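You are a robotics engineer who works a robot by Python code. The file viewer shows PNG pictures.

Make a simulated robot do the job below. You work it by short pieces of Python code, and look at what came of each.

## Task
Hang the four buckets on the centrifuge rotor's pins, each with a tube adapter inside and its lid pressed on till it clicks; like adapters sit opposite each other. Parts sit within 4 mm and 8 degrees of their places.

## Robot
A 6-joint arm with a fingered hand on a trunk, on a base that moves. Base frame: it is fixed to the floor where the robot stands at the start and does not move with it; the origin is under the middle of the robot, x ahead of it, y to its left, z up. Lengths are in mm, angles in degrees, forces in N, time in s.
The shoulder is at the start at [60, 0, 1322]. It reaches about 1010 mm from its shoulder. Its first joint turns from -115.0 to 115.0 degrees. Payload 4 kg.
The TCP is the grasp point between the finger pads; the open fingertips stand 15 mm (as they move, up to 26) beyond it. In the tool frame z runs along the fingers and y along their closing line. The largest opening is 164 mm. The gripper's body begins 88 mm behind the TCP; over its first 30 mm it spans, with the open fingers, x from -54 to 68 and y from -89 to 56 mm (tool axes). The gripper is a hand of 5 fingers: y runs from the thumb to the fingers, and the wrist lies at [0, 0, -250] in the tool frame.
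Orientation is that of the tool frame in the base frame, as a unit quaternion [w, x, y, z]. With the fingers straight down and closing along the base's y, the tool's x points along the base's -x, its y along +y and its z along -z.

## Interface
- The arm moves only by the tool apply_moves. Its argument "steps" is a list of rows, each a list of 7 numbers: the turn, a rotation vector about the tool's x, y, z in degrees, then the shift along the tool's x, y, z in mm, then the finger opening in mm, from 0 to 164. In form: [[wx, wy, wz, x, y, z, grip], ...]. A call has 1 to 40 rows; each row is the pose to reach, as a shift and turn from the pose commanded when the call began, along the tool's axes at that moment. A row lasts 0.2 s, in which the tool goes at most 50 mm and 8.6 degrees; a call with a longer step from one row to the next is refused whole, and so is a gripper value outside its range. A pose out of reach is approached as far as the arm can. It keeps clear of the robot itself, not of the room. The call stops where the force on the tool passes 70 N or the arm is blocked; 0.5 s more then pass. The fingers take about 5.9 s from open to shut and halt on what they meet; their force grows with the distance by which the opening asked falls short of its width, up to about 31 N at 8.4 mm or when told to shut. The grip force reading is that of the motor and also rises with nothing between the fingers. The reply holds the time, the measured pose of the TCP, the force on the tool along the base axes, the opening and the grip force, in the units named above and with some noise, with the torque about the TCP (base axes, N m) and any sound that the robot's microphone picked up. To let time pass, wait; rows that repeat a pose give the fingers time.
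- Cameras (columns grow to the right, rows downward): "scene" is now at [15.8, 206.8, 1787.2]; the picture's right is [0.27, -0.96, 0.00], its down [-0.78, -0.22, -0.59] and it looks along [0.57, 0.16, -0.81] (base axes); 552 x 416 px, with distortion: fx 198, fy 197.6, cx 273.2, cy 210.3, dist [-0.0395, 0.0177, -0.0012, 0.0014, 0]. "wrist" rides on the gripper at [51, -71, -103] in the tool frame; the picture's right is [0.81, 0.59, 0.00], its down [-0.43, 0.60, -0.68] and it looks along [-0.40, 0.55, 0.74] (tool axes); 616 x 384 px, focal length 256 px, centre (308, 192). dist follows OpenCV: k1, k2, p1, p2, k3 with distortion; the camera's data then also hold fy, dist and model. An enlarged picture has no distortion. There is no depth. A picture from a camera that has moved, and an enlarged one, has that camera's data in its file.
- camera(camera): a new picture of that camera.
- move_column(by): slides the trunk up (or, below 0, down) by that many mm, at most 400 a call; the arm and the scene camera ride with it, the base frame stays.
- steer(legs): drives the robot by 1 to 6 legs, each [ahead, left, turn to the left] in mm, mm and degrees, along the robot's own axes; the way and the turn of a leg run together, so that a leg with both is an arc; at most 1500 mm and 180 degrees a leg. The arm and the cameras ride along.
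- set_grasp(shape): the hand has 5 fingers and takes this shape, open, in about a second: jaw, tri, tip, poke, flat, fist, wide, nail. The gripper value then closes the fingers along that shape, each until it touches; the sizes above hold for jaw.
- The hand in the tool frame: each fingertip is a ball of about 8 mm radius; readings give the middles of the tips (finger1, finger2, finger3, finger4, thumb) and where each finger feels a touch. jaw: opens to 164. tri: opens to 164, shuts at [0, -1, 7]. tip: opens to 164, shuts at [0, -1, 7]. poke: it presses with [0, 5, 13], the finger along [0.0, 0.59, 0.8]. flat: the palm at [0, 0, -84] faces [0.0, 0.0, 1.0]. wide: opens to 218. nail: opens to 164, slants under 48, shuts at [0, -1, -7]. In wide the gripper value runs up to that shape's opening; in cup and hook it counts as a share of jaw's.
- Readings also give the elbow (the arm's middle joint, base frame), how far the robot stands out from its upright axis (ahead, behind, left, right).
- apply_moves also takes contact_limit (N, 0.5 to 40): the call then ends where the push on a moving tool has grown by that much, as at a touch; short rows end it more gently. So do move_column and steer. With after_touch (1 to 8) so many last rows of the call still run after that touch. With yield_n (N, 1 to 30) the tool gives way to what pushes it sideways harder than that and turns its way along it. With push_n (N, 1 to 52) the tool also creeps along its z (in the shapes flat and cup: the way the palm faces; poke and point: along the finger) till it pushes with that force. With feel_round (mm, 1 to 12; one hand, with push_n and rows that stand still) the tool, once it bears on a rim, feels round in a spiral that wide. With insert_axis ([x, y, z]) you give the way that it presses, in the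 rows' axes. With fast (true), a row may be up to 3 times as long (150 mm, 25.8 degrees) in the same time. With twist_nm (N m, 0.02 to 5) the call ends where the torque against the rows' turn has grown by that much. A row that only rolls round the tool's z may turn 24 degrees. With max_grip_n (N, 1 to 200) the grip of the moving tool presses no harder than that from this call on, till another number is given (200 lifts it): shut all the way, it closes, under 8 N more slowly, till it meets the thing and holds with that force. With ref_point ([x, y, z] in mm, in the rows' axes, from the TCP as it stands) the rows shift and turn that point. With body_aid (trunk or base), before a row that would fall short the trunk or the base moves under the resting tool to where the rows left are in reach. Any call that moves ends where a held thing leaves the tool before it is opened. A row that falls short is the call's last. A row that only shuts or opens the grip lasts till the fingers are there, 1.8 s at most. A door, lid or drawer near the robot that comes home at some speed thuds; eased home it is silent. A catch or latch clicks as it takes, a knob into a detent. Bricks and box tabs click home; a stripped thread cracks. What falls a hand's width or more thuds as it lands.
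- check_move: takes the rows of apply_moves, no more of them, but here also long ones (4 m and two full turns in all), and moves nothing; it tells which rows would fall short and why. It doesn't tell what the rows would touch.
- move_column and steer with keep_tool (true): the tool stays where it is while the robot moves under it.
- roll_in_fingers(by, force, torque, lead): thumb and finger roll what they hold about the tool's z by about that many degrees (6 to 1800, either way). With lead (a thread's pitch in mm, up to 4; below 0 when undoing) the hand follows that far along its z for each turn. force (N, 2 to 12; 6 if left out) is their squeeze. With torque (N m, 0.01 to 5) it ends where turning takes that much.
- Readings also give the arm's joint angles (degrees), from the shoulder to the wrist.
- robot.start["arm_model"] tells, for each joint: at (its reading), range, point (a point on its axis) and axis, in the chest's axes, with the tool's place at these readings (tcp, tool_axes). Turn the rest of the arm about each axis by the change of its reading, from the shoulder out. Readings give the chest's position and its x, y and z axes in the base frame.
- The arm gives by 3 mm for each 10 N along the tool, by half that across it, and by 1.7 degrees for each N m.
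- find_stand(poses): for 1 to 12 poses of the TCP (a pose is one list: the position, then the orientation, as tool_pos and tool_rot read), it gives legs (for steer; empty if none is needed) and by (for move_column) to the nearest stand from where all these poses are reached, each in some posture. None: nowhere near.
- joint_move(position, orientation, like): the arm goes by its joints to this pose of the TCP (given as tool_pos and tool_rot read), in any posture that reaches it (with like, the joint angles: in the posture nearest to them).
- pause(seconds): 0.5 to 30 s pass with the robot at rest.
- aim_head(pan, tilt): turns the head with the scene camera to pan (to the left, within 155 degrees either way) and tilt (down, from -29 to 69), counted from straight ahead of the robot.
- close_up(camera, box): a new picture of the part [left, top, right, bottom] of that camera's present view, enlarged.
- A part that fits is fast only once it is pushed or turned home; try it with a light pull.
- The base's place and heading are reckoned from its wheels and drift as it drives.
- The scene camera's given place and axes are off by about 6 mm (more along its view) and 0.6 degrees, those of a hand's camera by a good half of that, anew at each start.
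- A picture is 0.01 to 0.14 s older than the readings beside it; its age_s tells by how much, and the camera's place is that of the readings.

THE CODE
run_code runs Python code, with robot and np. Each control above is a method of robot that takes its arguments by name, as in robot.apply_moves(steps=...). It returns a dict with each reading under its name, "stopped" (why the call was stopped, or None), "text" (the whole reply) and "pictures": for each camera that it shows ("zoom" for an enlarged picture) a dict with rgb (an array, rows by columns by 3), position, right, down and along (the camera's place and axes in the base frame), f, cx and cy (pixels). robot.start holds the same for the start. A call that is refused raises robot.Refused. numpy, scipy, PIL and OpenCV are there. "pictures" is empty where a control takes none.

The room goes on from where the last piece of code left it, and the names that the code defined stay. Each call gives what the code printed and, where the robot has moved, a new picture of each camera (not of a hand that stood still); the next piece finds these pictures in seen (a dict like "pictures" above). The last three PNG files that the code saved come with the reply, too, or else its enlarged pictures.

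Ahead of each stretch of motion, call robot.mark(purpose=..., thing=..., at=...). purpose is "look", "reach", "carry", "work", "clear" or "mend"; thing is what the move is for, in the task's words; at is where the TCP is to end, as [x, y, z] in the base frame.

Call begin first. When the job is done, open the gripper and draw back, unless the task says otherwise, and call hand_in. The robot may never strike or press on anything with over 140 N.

Request:
begin()

```text
The code runs in /workdir/runs/start0.
clock: 0.0
tool_pos: [491.8, -125.3, 1202.9]
tool_rot: [-0.001, 0.0, 1.0, 0.0]
wrist_force: [-0.6, -0.4, -0.3]
moment: [0.03, 0.03, 0.0]
opening: 164.1
grip_force: 0.1
shape: jaw
fingertips: [[85.0, -28.6, 7.3], [53.1, 72.5, 7.3], [-52.8, 72.8, 7.3], [-85.2, -27.4, 6.7], [-0.7, -90.2, 7.2]]
joint angles: [16.3, 10.1, 0.0, 116.4, 0.0, 53.5, -106.3]
elbow: [156.7, -28.9, 1663.9]
trunk travel left (down, up): [-850.0, 140.0]
robot x, y, heading: [-0.9, 0.8, 0.1]
stands out: [588.0, 308.0, 308.0, 308.0]
chest position: [1.5, 1.0, 1322.2]
chest axes: [[1.0, 0.0, -0.001], [0.0, 1.0, -0.0005], [0.001, 0.0005, 1.0]]
head pan, tilt: [15.5, 53.8]
at 0 s; pictures: scene, wrist
```

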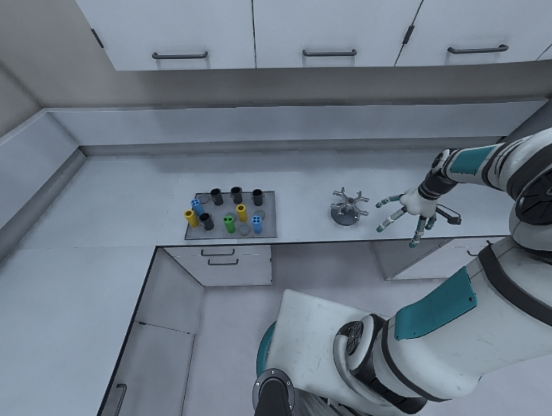

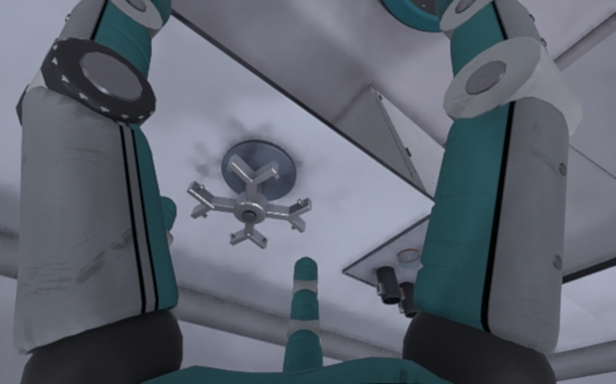

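```python
import numpy as np, cv2
from PIL import Image
print(robot.start.keys())
print(robot.start['arm_model'])
for k,v in robot.start['pictures'].items():
    print(k,{a:b for a,b in v.items() if a!='rgb'})
z1=robot.close_up(camera='scene',box=[180,175,280,250])
z2=robot.close_up(camera='scene',box=[310,175,390,235])
z3=robot.close_up(camera='wrist',box=[170,130,330,260])
for z in (z1,z2,z3):
    print(z['text']); print({a:b for a,b in z['pictures']['zoom'].items() if a!='rgb'}, z['pictures']['zoom']['rgb'].shape)
```

```text
dict_keys(['stopped', 'text', 'clock', 'tool_pos', 'tool_rot', 'wrist_force', 'moment', 'opening', 'grip_force', 'shape', 'fingertips', 'joint angles', 'elbow', 'trunk travel left (down, up)', 'robot x, y, heading', 'stands out', 'chest position', 'chest axes', 'head pan, tilt', 'pictures', 'arm_model'])
{'at': [16.31, 10.06, 0.0, 116.41, -0.01, 53.53, -106.3], 'range': [[-112.0, 112.0], [-18.0, 155.0], [0.0, 0.0], [2.0, 147.0], [-164.0, 164.0], [-81.0, 81.0], [-172.0, 172.0]], 'point': [[58.7, -0.6, -99.6], [58.6, -0.6, 0.4], [76.3, -5.9, 104.6], [154.3, -28.8, 341.0], [276.4, -64.5, 295.5], [488.7, -126.5, 132.3], [488.8, -126.5, 62.3]], 'axis': [[0.001, 0.0005, -1.0], [0.2808, 0.9598, 0.0007], [0.0, 0.0, 0.0], [0.2808, 0.9598, 0.0007], [0.7724, -0.2255, -0.5938], [0.2807, 0.9598, 0.0006], [0.001, 0.0003, -1.0]], 'slides': [False, False, False, False, False, False, False], 'tcp': [488.9, -126.4, -117.7], 'tool_axes': [[-1.0, 0.0, -0.001], [0.0, 1.0, 0.0003], [0.001, 0.0003, -1.0]]}
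scene {'position': array([  15.8,  206.8, 1787.2]), 'right': array([ 2.670e-01, -9.637e-01,  2.000e-04]), 'down': array([-0.7787, -0.2158, -0.5891]), 'along': array([ 0.5678,  0.1572, -0.808 ]), 'f': 198.0, 'cx': 273.2, 'cy': 210.3, 'fy': 197.6, 'dist': array([-0.0395,  0.0177, -0.0012,  0.0014,  0.    ]), 'model': 'radial', 'age_s': 0.024}
wrist {'position': array([ 440.4, -194.3, 1306.5]), 'right': array([-8.090e-01,  5.878e-01,  8.000e-04]), 'down': array([0.4333, 0.5955, 0.6765]), 'along': array([ 0.3972,  0.5476, -0.7364]), 'f': 256.5, 'cx': 308.0, 'cy': 192.0, 'age_s': 0.024}
5.46 times; it has an f, cx and cy of its own
{'position': array([  15.8,  206.8, 1787.2]), 'right': array([ 2.670e-01, -9.637e-01,  2.000e-04]), 'down': array([-0.7787, -0.2158, -0.5891]), 'along': array([ 0.5678,  0.1572, -0.808 ]), 'f': 1080.3, 'cx': 514.8, 'cy': 195.8, 'age_s': 0.024} (417, 552, 3)
6.80 times; it has an f, cx and cy of its own
{'position': array([  15.8,  206.8, 1787.2]), 'right': array([ 2.670e-01, -9.637e-01,  2.000e-04]), 'down': array([-0.7787, -0.2158, -0.5891]), 'along': array([ 0.5678,  0.1572, -0.808 ]), 'f': 1347.1, 'cx': -250.7, 'cy': 244.5, 'age_s': 0.024} (417, 552, 3)
2.95 times; it has an f, cx and cy of its own
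{'position': array([ 440.4, -194.3, 1306.5]), 'right': array([-8.090e-01,  5.878e-01,  8.000e-04]), 'down': array([0.4333, 0.5955, 0.6765]), 'along': array([ 0.3972,  0.5476, -0.7364]), 'f': 757.8, 'cx': 479.3, 'cy': 183.1, 'age_s': 0.024} (384, 616, 3)
at 0 s; pictures: 002_zoom.png, 003_zoom.png, 004_zoom.png
```

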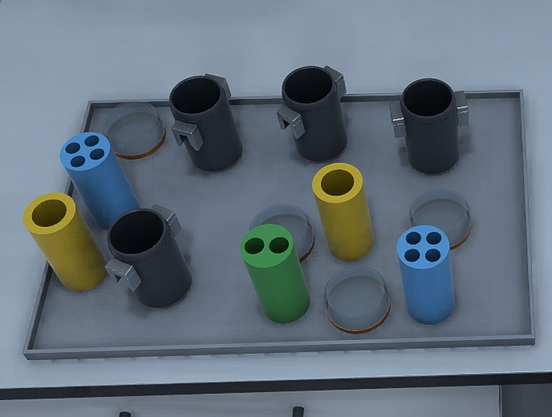

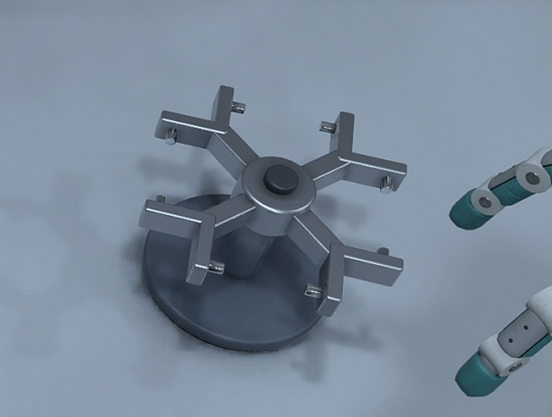

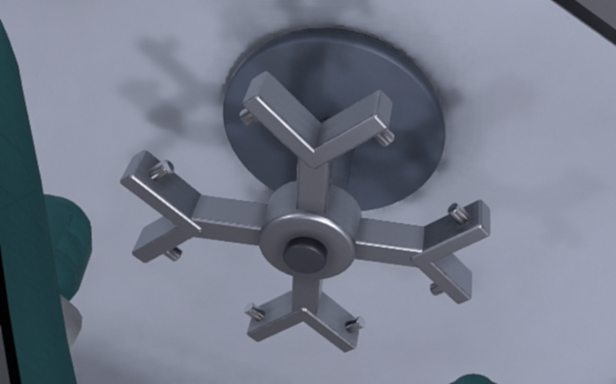

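```python
from scipy.spatial.transform import Rotation as Rot
from scipy.optimize import least_squares
np.set_printoptions(precision=2,suppress=True,linewidth=160)
def ray(p,u,v):
    x=(u-p['cx'])/p['f']; y=(v-p['cy'])/p.get('fy',p['f'])
    if 'dist' in p:
        K=np.array([[p['f'],0,p['cx']],[0,p['fy'],p['cy']],[0,0,1]])
        x,y=cv2.undistortPoints(np.array([[[u,v]]],float),K,np.array(p['dist']))[0,0]
    d=p['along']+x*p['right']+y*p['down']
    return np.array(p['position'],float),d/np.linalg.norm(d)
def atz(p,u,v,z):
    o,d=ray(p,u,v); return o+d*(z-o[2])/d[2]
def proj(p,X):
    X=np.atleast_2d(X)-p['position']
    z=X@p['along']
    return np.stack([p['cx']+p['f']*(X@p['right'])/z,p['cy']+p.get('fy',p['f'])*(X@p['down'])/z],-1)
def tri(obs):
    A=np.zeros((3,3));b=np.zeros(3);rs=[]
    for p,u,v in obs:
        o,d=ray(p,u,v);M=np.eye(3)-np.outer(d,d);A+=M;b+=M@o;rs.append((o,M))
    X=np.linalg.solve(A,b)
    return X,[round(float(np.linalg.norm(M@(X-o))),1) for o,M in rs]
S1=z1['pictures']['zoom'];S2=z2['pictures']['zoom'];W3=z3['pictures']['zoom']
print(tri([(S2,280,177),(W3,305,257)]))
def up(p,name,k=2,box=None):
    im=Image.fromarray(p['rgb'])
    if box: im=im.crop(box)
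    im.resize((int(im.width*k),int(im.height*k)),Image.BICUBIC).save(name)
def cu(cam,box): return robot.close_up(camera=cam,box=[float(b) for b in box])['pictures']['zoom']
A1=cu('scene',[182,183,232,221]);A2=cu('scene',[222,181,272,219]);A3=cu('scene',[215,200,270,241])
up(A1,'a1.png');up(A2,'a2.png');up(A3,'a3.png')
```

```text
(array([ 703.63,    1.58, 1029.73]), [3.7, 3.7])
at 0 s; pictures: a1.png, a2.png, a3.png
```

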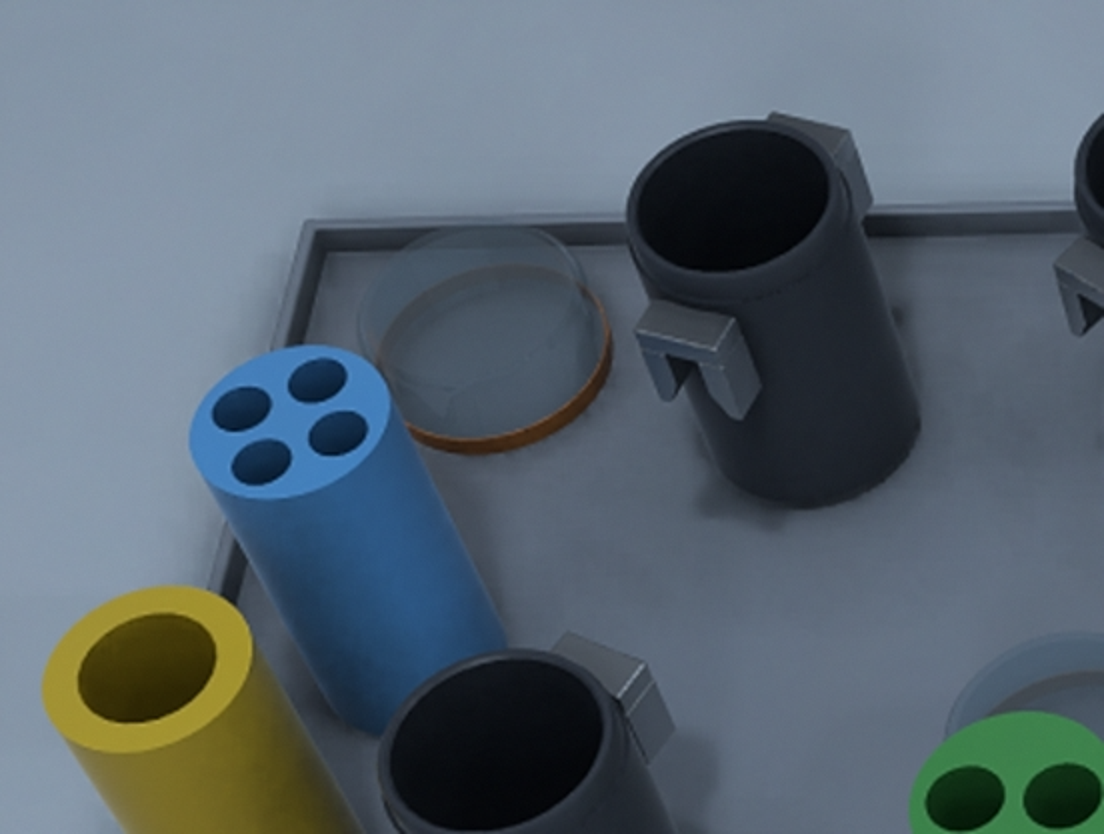

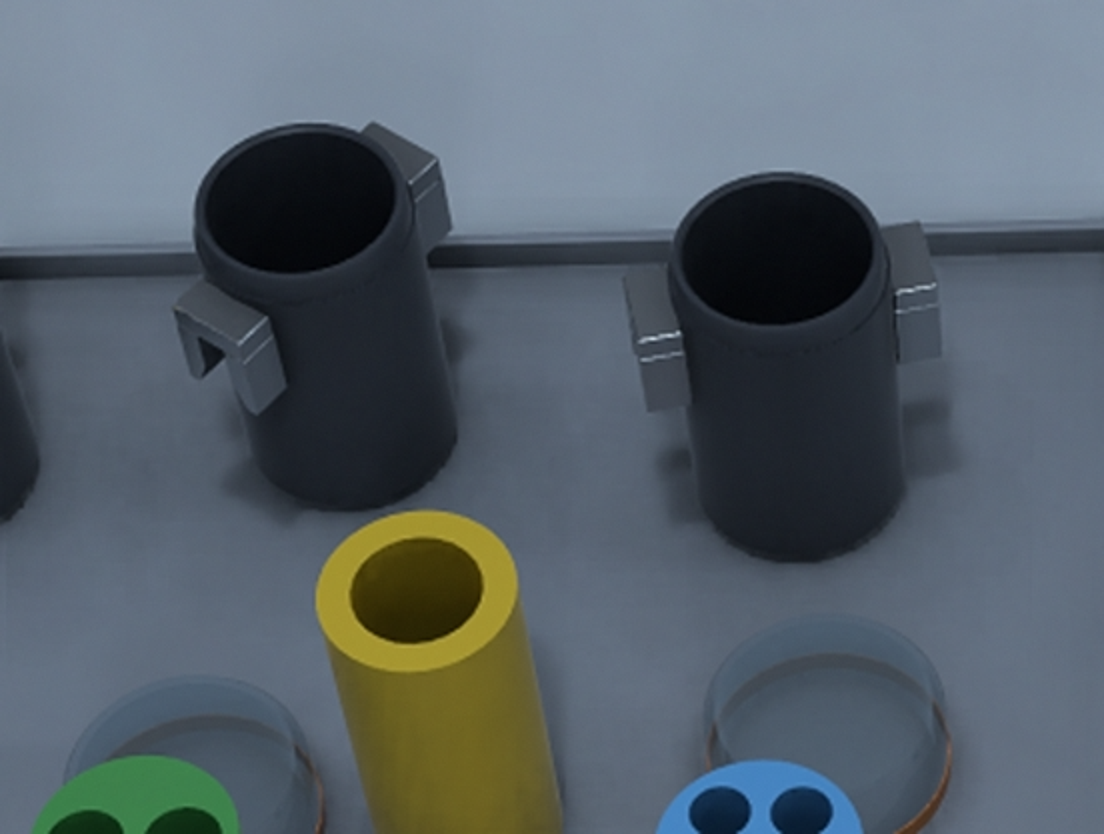

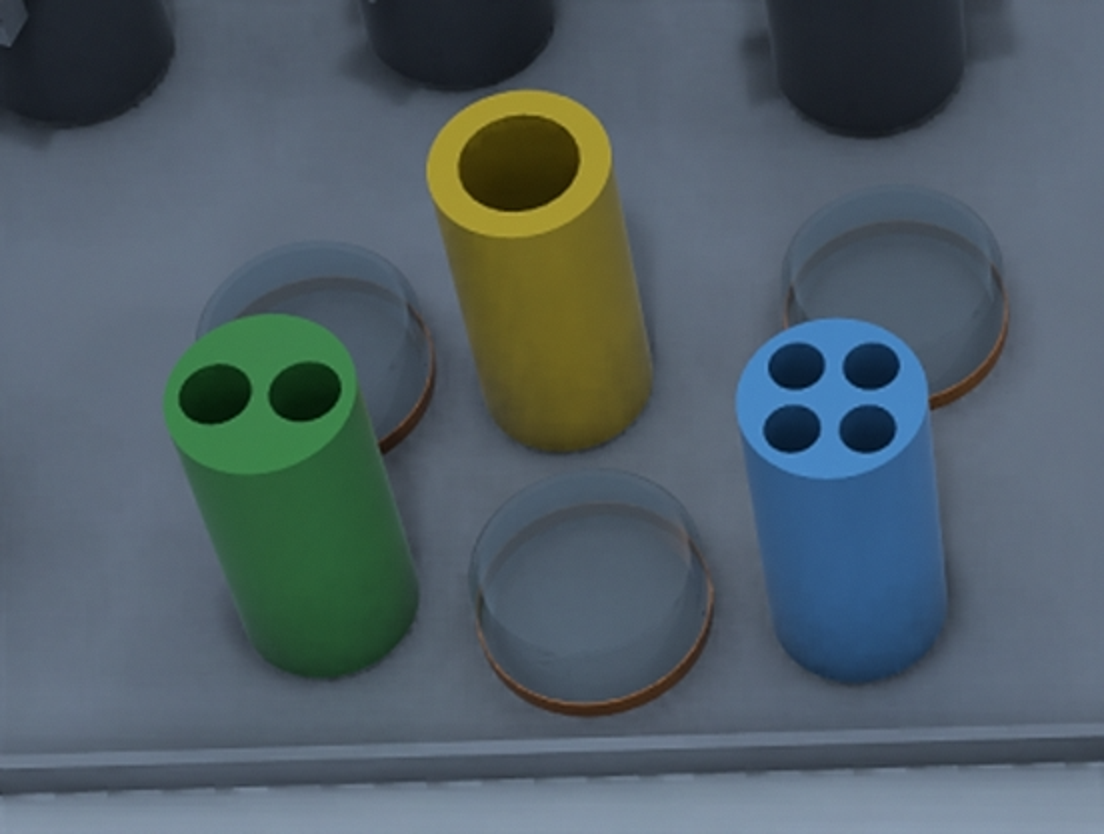

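```python
R1=cu('scene',[322,183,380,227]);R2=cu('wrist',[178,135,322,255]);T2=cu('wrist',[335,235,435,320])
up(R1,'a1.png');up(R2,'a2.png');up(T2,'a3.png')
```

```text
at 0 s; pictures: a1.png, a2.png, a3.png
```

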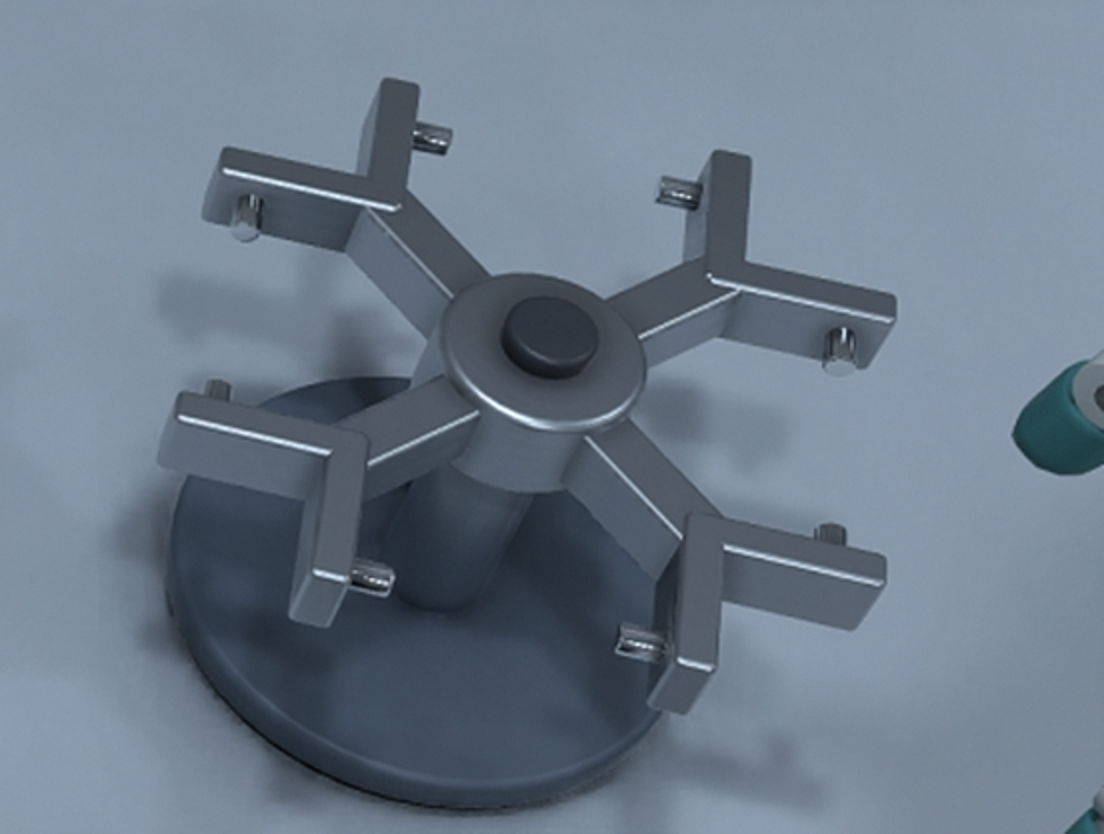

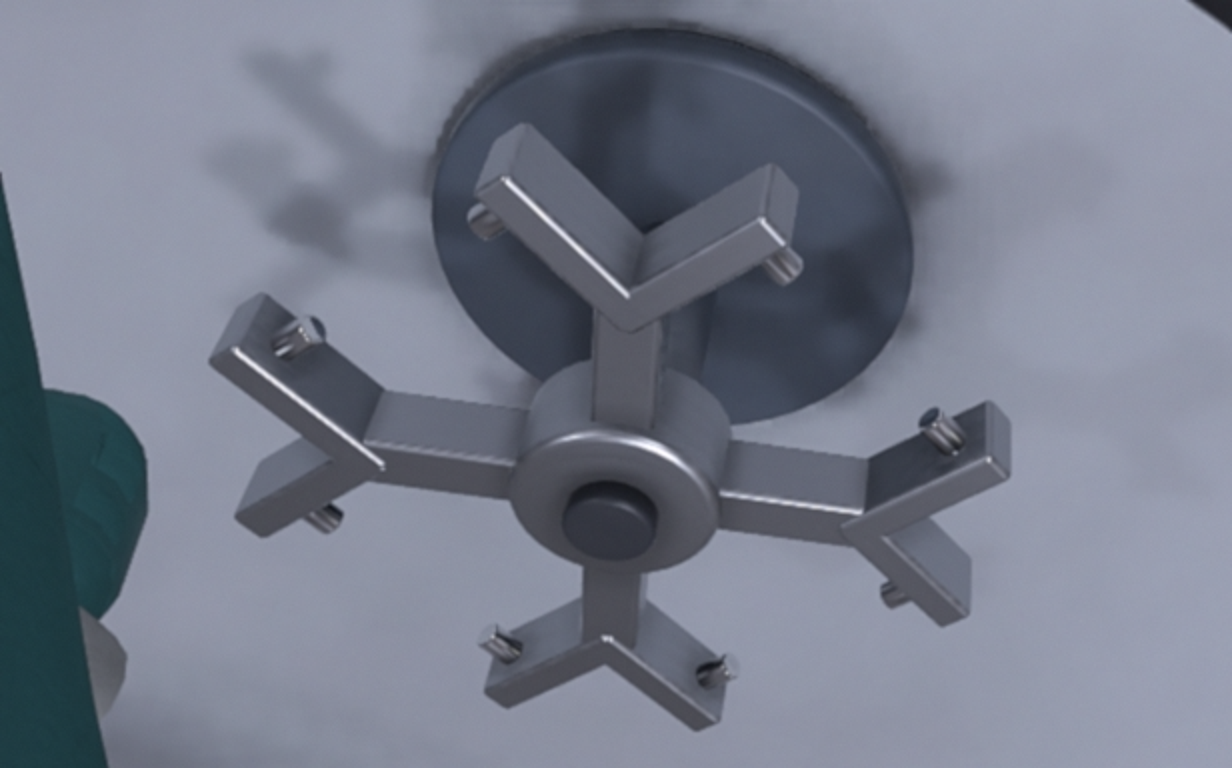

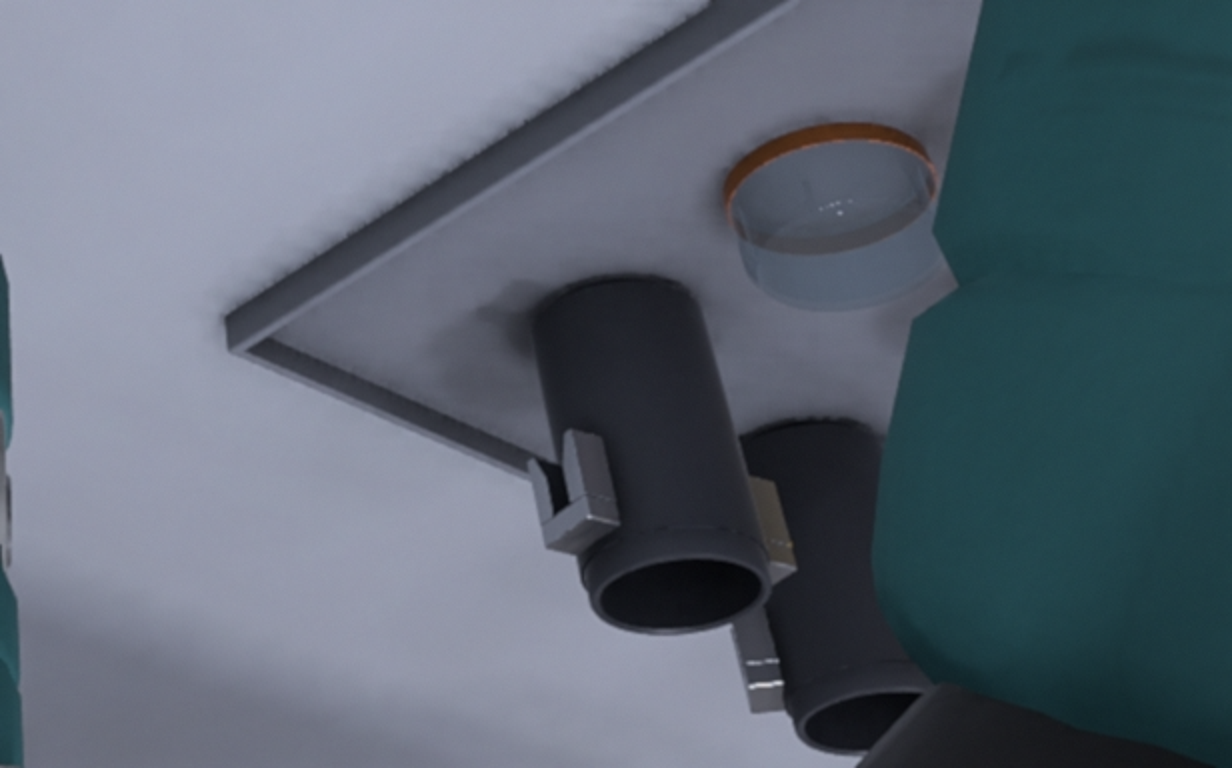

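```python
def adj(p,dx,dr):
    # camera error in camera's own axes
    Rm=np.stack([p['right'],p['down'],p['along']],1)
    U,_,Vt=np.linalg.svd(Rm);Rm=U@Vt
    R2_=Rm@Rot.from_rotvec(np.radians(dr)).as_matrix()
    q=dict(p);q['position']=p['position']+Rm@dx;q['right'],q['down'],q['along']=R2_.T
    return q
obsS={(0,1,'p'):(450,141),(0,-1,'p'):(658,189),(0,1,'i'):(420,84),(0,1,'o'):(385,78),(0,-1,'i'):(714,150),(0,-1,'o'):(751,155),
(1,-1,'p'):(245,230),(1,-1,'i'):(222,170),(1,-1,'o'):(226,147),(1,1,'i'):(181,392),(1,1,'o'):(176,419),
(2,1,'p'):(620,640),(2,-1,'p'):(391,581),(2,1,'i'):(678,662),(2,1,'o'):(717,669),(2,-1,'i'):(348,577),(2,-1,'o'):(311,571),
(3,1,'p'):(838,362),(3,1,'i'):(896,321),(3,1,'o'):(896,296),(3,-1,'i'):(887,556),(3,-1,'o'):(886,587),(0,0,'k'):(553,331)}
obsW={(3,1,'p'):(313,329),(3,1,'i'):(235,348),(3,1,'o'):(209,362),(3,-1,'p'):(478,221),(3,-1,'i'):(476,192),(3,-1,'o'):(505,177),
(2,1,'p'):(790,270),(2,1,'i'):(788,245),(2,1,'o'):(762,219),(2,-1,'p'):(932,420),(2,-1,'i'):(989,458),(2,-1,'o'):(1010,478),
(1,1,'p'):(887,597),(1,1,'i'):(946,627),(1,1,'o'):(970,614),(1,-1,'p'):(729,666),(1,-1,'i'):(721,720),(1,-1,'o'):(699,731),
(0,1,'p'):(489,636),(0,1,'i'):(484,692),(0,1,'o'):(505,708),(0,-1,'p'):(335,521),(0,-1,'i'):(263,537),(0,-1,'o'):(235,517),(0,0,'k'):(608,526)}
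def rotpt(m,key):
    cx,cy,th,zp,Rp,g,a,t,Re,zt,zk=m
    k,s,ty=key
    an=np.radians(th+90*k);e=np.array([np.cos(an),np.sin(an),0]);n=np.array([-np.sin(an),np.cos(an),0])
    r,w,z={'p':(Rp,g,zp),'i':(Re,a,zt),'o':(Re,a+t,zt),'k':(0,0,zk)}[ty]
    return np.array([cx,cy,z])+r*e+s*w*n
def h(uv): return (np.array(uv)+0.5)/2-0.5
def res(x):
    m=x[:11];out=[]
    for P,ob,o in ((R1,obsS,11),(R2,obsW,17)):
        q=adj(P,x[o:o+3],x[o+3:o+6])
        for k,uv in ob.items(): out+=list((proj(q,rotpt(m,k))[0]-h(uv))/1.0)
    # tray corner and bucket 3 mouth
    for j,(a,b) in enumerate((((S1,(522,90.5)),(T2,h((229,350)))),((A2,h((778,248))),(T2,h((680,594)))))):
        X=x[23+3*j:26+3*j]
        out+=list(proj(adj(a[0],x[11:14],x[14:17]),X)[0]-a[1]);out+=list(proj(adj(b[0],x[17:20],x[20:23]),X)[0]-b[1])
    out+=list(x[11:14]/np.array([3.5,3.5,6]))+list(x[14:17]/0.35)+list(x[17:20]/2)+list(x[20:23]/0.2)
    return np.array(out)
x0=np.r_[704,2,0,1000,70,28,38,9,80,1010,1030,np.zeros(12),700,400,900,700,400,1000]
r=least_squares(res,x0);x=r.x;print(x[:11],x[11:17],x[17:23],x[23:],np.sqrt(np.mean(r.fun**2)))
print(np.sqrt(np.diag(np.linalg.inv(r.jac.T@r.jac))))
rotm=x[:11].copy();eS=x[11:17].copy();eW=x[17:23].copy()
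q=adj(S1,eS[:3],eS[3:]);zt=x[25]
for uv in [(522,90.5),(89,101),(24,353),(535,339)]: print(atz(q,*uv,zt))
P=adj(robot.start['pictures']['scene'],eS[:3],eS[3:])
for uv in [(156,245),(300,242),(500,236),(100,410),(86,156),(400,150)]: print(uv,atz(P,*uv,zt-12))
```

```text
[ 702.51   -1.44   -2.13 1009.03   78.62   28.71   40.34    9.1    88.77 1018.13 1028.19] [ 0.01  3.23 -0.6  -0.08 -0.01  0.18] [-0.55  0.9   0.06  0.3  -0.41 -0.33] [758.67 404.15 917.72 655.64 471.17 998.87] 0.7325165827553851
[3.04 2.23 0.18 3.21 0.58 0.26 0.32 0.21 0.64 3.15 3.12 3.14 2.5  4.48 0.13 0.15 0.15 1.94 1.88 1.9  0.11 0.14 0.14 3.94 4.57 4.2  3.36 4.69 3.56]
[757.24 403.96 917.72]
[621.93 843.78 917.72]
[336.24 754.06 917.72]
[471.13 314.45 917.72]
(156, 245) [271.26 879.87 905.72]
(300, 242) [477.51 198.33 905.72]
(500, 236) [ 774.53 -777.38  905.72]
(100, 410) [-282.17  703.22  905.72]
(86, 156) [ 737.19 1784.83  905.72]
(400, 150) [1383.37 -357.13  905.72]
at 0 s; pictures: none, as the robot has not moved
```

```python
from scipy import ndimage as ndi
def circ(c,r,n=72,a0=0,a1=360):
    a=np.radians(np.linspace(a0,a1,n,endpoint=(a1-a0)<360))
    return np.array(c,float)+r*np.stack([np.cos(a),np.sin(a),0*a],1)
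def draw(p,curves,name,k=2,box=None):
    im=cv2.resize(p['rgb'],None,fx=k,fy=k,interpolation=cv2.INTER_CUBIC).copy()
    for C in curves:
        uv=(proj(p,C)+0.5)*k-0.5
        for u,v in uv:
            if abs(u)<1e4 and abs(v)<1e4: cv2.circle(im,(int(round(u*8)),int(round(v*8))),8,(255,40,40),-1,cv2.LINE_AA,3)
    if box: im=im[box[1]:box[3],box[0]:box[2]]
    Image.fromarray(im).save(name)
q1=adj(A1,eS[:3],eS[3:]);q2=adj(A2,eS[:3],eS[3:]);q3=adj(A3,eS[:3],eS[3:]);qS=adj(S1,eS[:3],eS[3:])
zf=908
# bottom front edge and top centre give the heights
for nm,q,top,l,rr,bot in (('B3',q2,(778,248),(670,255),(887,243),(798,561)),('Y2',q3,(519,163),(427,170),(611,156),(562,451)),('Bl2',q3,(832,398),(737,402),(928,394),(856,682))):
    for z in (990,995,1000,1005,1010):
        c=atz(q,*h(top),z);d=np.linalg.norm(atz(q,*h(l),z)-atz(q,*h(rr),z));b=atz(q,*h(bot),zf)
        print(nm,z,c,round(d,1),'bottom radius',round(np.linalg.norm((b-c)[:2]),1))
parts={}
for nm,uv,z in (('B1',(195,96),999),('B2',(308,86),999),('B3',(427,98),999),('B4',(137,231),999),('Y1',(49,213),1005),('Y2',(337,182),1005),('U1',(85,151),1005),('U2',(423,246),1005),('G',(266,245),1005),('L1',(137,138),911),('L2',(283,240),911),('L3',(358,305),911),('L4',(441,225),911)):
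    parts[nm]=atz(qS,*uv,z);print(nm,parts[nm])
ks=list(parts)
for a in ks: print(a,[(b,round(np.linalg.norm((parts[a]-parts[b])[:2]))) for b in ks if b!=a and np.linalg.norm((parts[a]-parts[b])[:2])<150])
```

```text
B3 990 [662.96 474.17 990.  ] 52.9 bottom radius 33.8
B3 995 [658.88 472.49 995.  ] 52.6 bottom radius 29.4
B3 1000 [ 654.79  470.8  1000.  ] 52.2 bottom radius 25.0
B3 1005 [ 650.71  469.12 1005.  ] 51.9 bottom radius 20.6
B3 1010 [ 646.62  467.43 1010.  ] 51.6 bottom radius 16.2
Y2 990 [541.95 522.04 990.  ] 46.0 bottom radius 33.5
Y2 995 [538.63 520.05 995.  ] 45.7 bottom radius 29.7
Y2 1000 [ 535.31  518.06 1000.  ] 45.4 bottom radius 25.9
Y2 1005 [ 531.98  516.08 1005.  ] 45.2 bottom radius 22.2
Y2 1010 [ 528.66  514.09 1010.  ] 44.9 bottom radius 18.4
Bl2 990 [495.55 424.07 990.  ] 45.9 bottom radius 32.0
Bl2 995 [492.52 422.7  995.  ] 45.6 bottom radius 28.6
Bl2 1000 [ 489.49  421.33 1000.  ] 45.3 bottom radius 25.3
Bl2 1005 [ 486.46  419.96 1005.  ] 45.1 bottom radius 22.0
Bl2 1010 [ 483.42  418.59 1010.  ] 44.8 bottom radius 18.8
B1 [597.64 688.3  999.  ]
B2 [638.41 587.76 999.  ]
B3 [654.17 471.27 999.  ]
B4 [439.54 669.45 999.  ]
Y1 [ 433.27  749.93 1005.  ]
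Y2 [ 532.46  516.43 1005.  ]
U1 [ 504.73  753.47 1005.  ]
U2 [ 487.22  419.97 1005.  ]
G [ 452.41  551.37 1005.  ]
L1 [593.82 775.51 911.  ]
L2 [515.08 579.29 911.  ]
L3 [465.74 483.64 911.  ]
L4 [572.44 436.39 911.  ]
B1 [('B2', 108), ('U1', 113), ('L1', 87), ('L2', 137)]
B2 [('B1', 108), ('B3', 118), ('Y2', 128), ('L2', 124)]
B3 [('B2', 118), ('Y2', 130), ('L4', 89)]
B4 [('Y1', 81), ('U1', 106), ('G', 119), ('L2', 118)]
Y1 [('B4', 81), ('U1', 72)]
Y2 [('B2', 128), ('B3', 130), ('U2', 107), ('G', 87), ('L2', 65), ('L3', 74), ('L4', 89)]
U1 [('B1', 113), ('B4', 106), ('Y1', 72), ('L1', 92)]
U2 [('Y2', 107), ('G', 136), ('L3', 67), ('L4', 87)]
G [('B4', 119), ('Y2', 87), ('U2', 136), ('L2', 69), ('L3', 69)]
L1 [('B1', 87), ('U1', 92)]
L2 [('B1', 137), ('B2', 124), ('B4', 118), ('Y2', 65), ('G', 69), ('L3', 108)]
L3 [('Y2', 74), ('U2', 67), ('G', 69), ('L2', 108), ('L4', 117)]
L4 [('B3', 89), ('Y2', 89), ('U2', 87), ('L3', 117)]
at 0 s; pictures: none, as the robot has not moved
```

```python
robot.mark(purpose='reach',thing='bucket',at=[552,125,1203])
r=robot.steer(legs=[[60,250,0]]);print(r['text'])
r=robot.set_grasp(shape='tri');print(r['text'])
last=r
```

```text
clock: 2.3
tool_pos: [553.1, 126.9, 1202.1]
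tool_rot: [-0.001, 0.001, 1.0, -0.001]
wrist_force: [0.6, 0.5, -0.5]
moment: [0.0, -0.01, 0.02]
opening: 164.1
grip_force: 0.1
shape: jaw
fingertips: [[85.0, -28.6, 7.3], [53.1, 72.5, 7.3], [-52.8, 72.8, 7.3], [-85.2, -27.4, 6.7], [-0.7, -90.2, 7.2]]
joint angles: [16.2, 10.1, 0.0, 116.3, -0.1, 53.6, -106.1]
elbow: [216.9, 221.9, 1662.8]
trunk travel left (down, up): [-850.0, 140.0]
robot x, y, heading: [62.2, 251.7, -0.1]
stands out: [589.0, 334.0, 319.0, 319.0]
chest position: [62.9, 251.2, 1321.7]
chest axes: [[1.0, -0.0011, -0.0011], [0.0011, 1.0, -0.0009], [0.0011, 0.0009, 1.0]]
head pan, tilt: [15.5, 53.8]
clock: 3.2
tool_pos: [552.6, 125.3, 1202.5]
tool_rot: [-0.001, 0.001, 1.0, -0.001]
wrist_force: [-0.5, 0.9, 0.2]
moment: [0.0, 0.03, -0.01]
opening: 164.1
grip_force: 0.0
shape: tri
fingertips: [[107.6, -34.7, -5.9], [53.1, 72.5, 7.3], [-52.8, 72.8, 7.3], [-107.8, -34.8, -6.7], [-0.7, -90.2, 7.2]]
joint angles: [16.2, 10.1, 0.0, 116.3, -0.1, 53.6, -106.2]
elbow: [216.1, 222.2, 1660.2]
trunk travel left (down, up): [-850.0, 140.0]
robot x, y, heading: [62.2, 251.7, -0.1]
stands out: [613.0, 334.0, 319.0, 319.0]
chest position: [62.6, 251.6, 1321.6]
chest axes: [[1.0, -0.0012, -0.001], [0.0012, 1.0, -0.0005], [0.001, 0.0005, 1.0]]
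head pan, tilt: [15.5, 53.8]
at 3 s; pictures: scene, wrist
```

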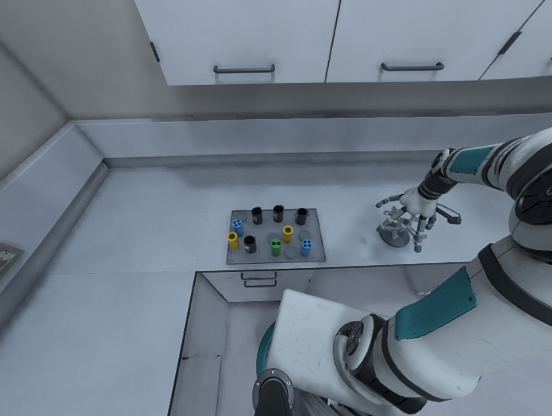

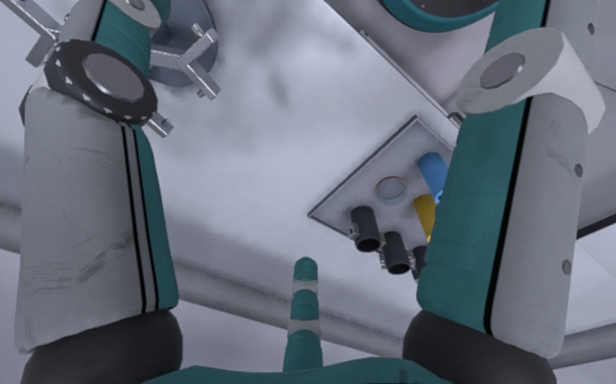

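```python
C1=cu('scene',[267,198,313,233]);C2=cu('scene',[222,200,294,258]);C3=cu('wrist',[335,195,435,280]);C4=cu('scene',[368,140,470,260]);C5=cu('wrist',[295,105,455,230]);C6=cu('wrist',[0,0,230,145])
up(C1,'a1.png');up(C2,'a2.png');up(C3,'a3.png')
```

```text
at 3 s; pictures: a1.png, a2.png, a3.png
```

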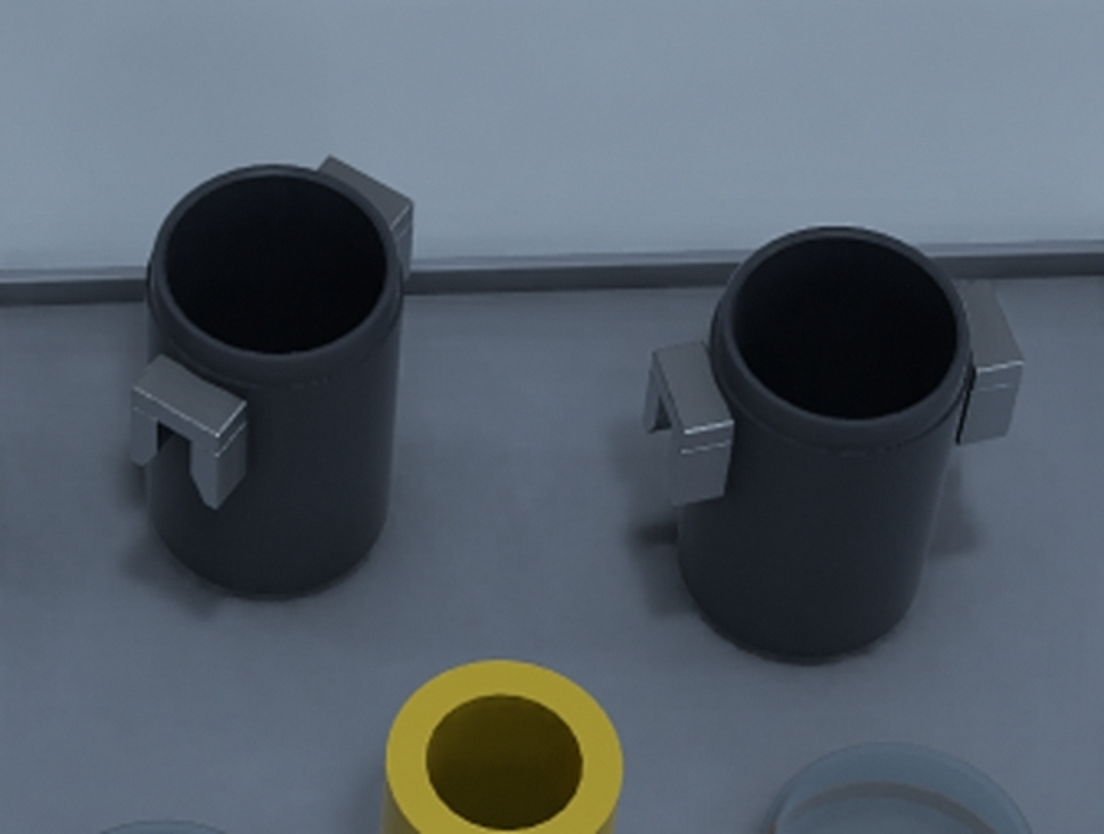

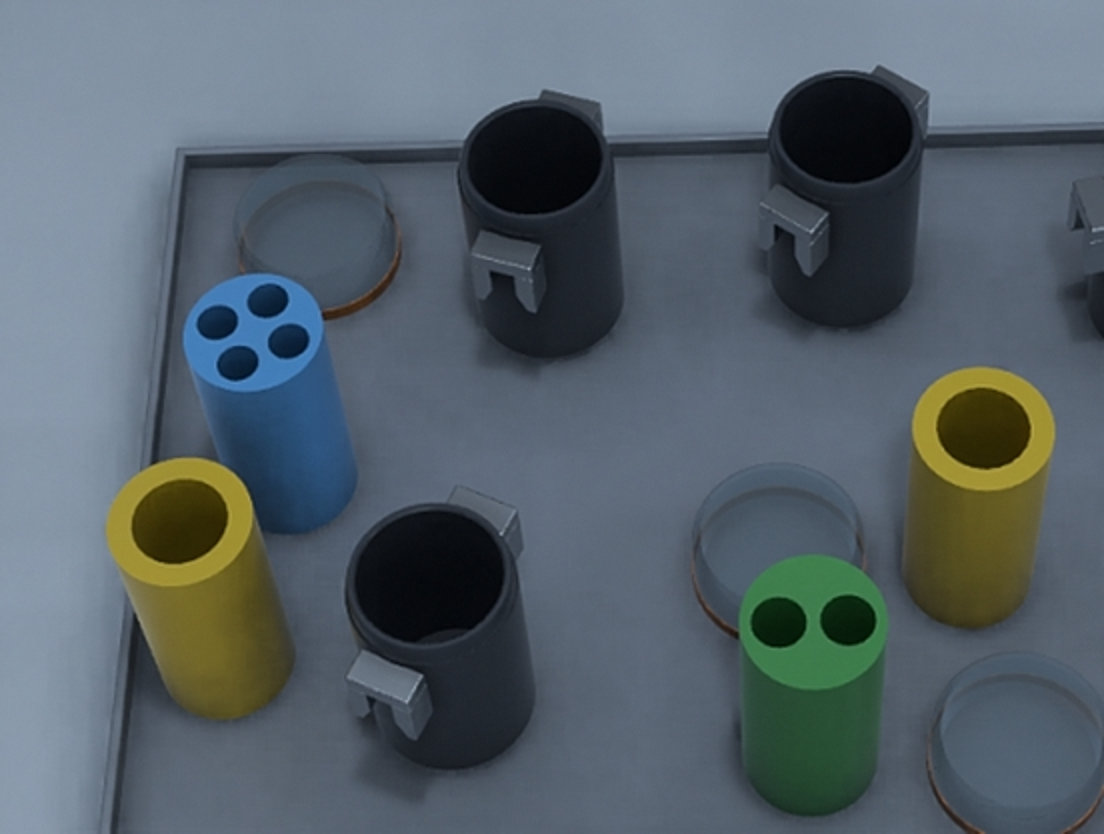

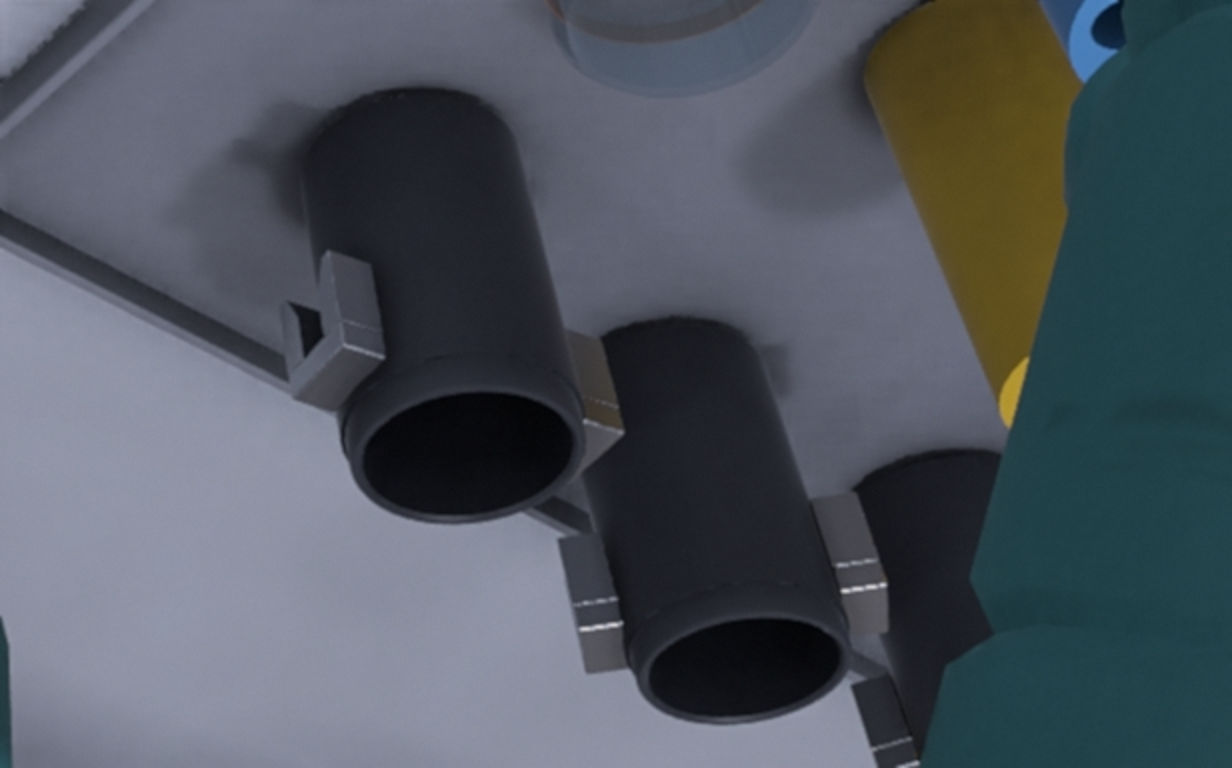

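```python
up(C4,'a1.png');up(C5,'a2.png');up(C6,'a3.png')
```

```text
at 3 s; pictures: a1.png, a2.png, a3.png
```

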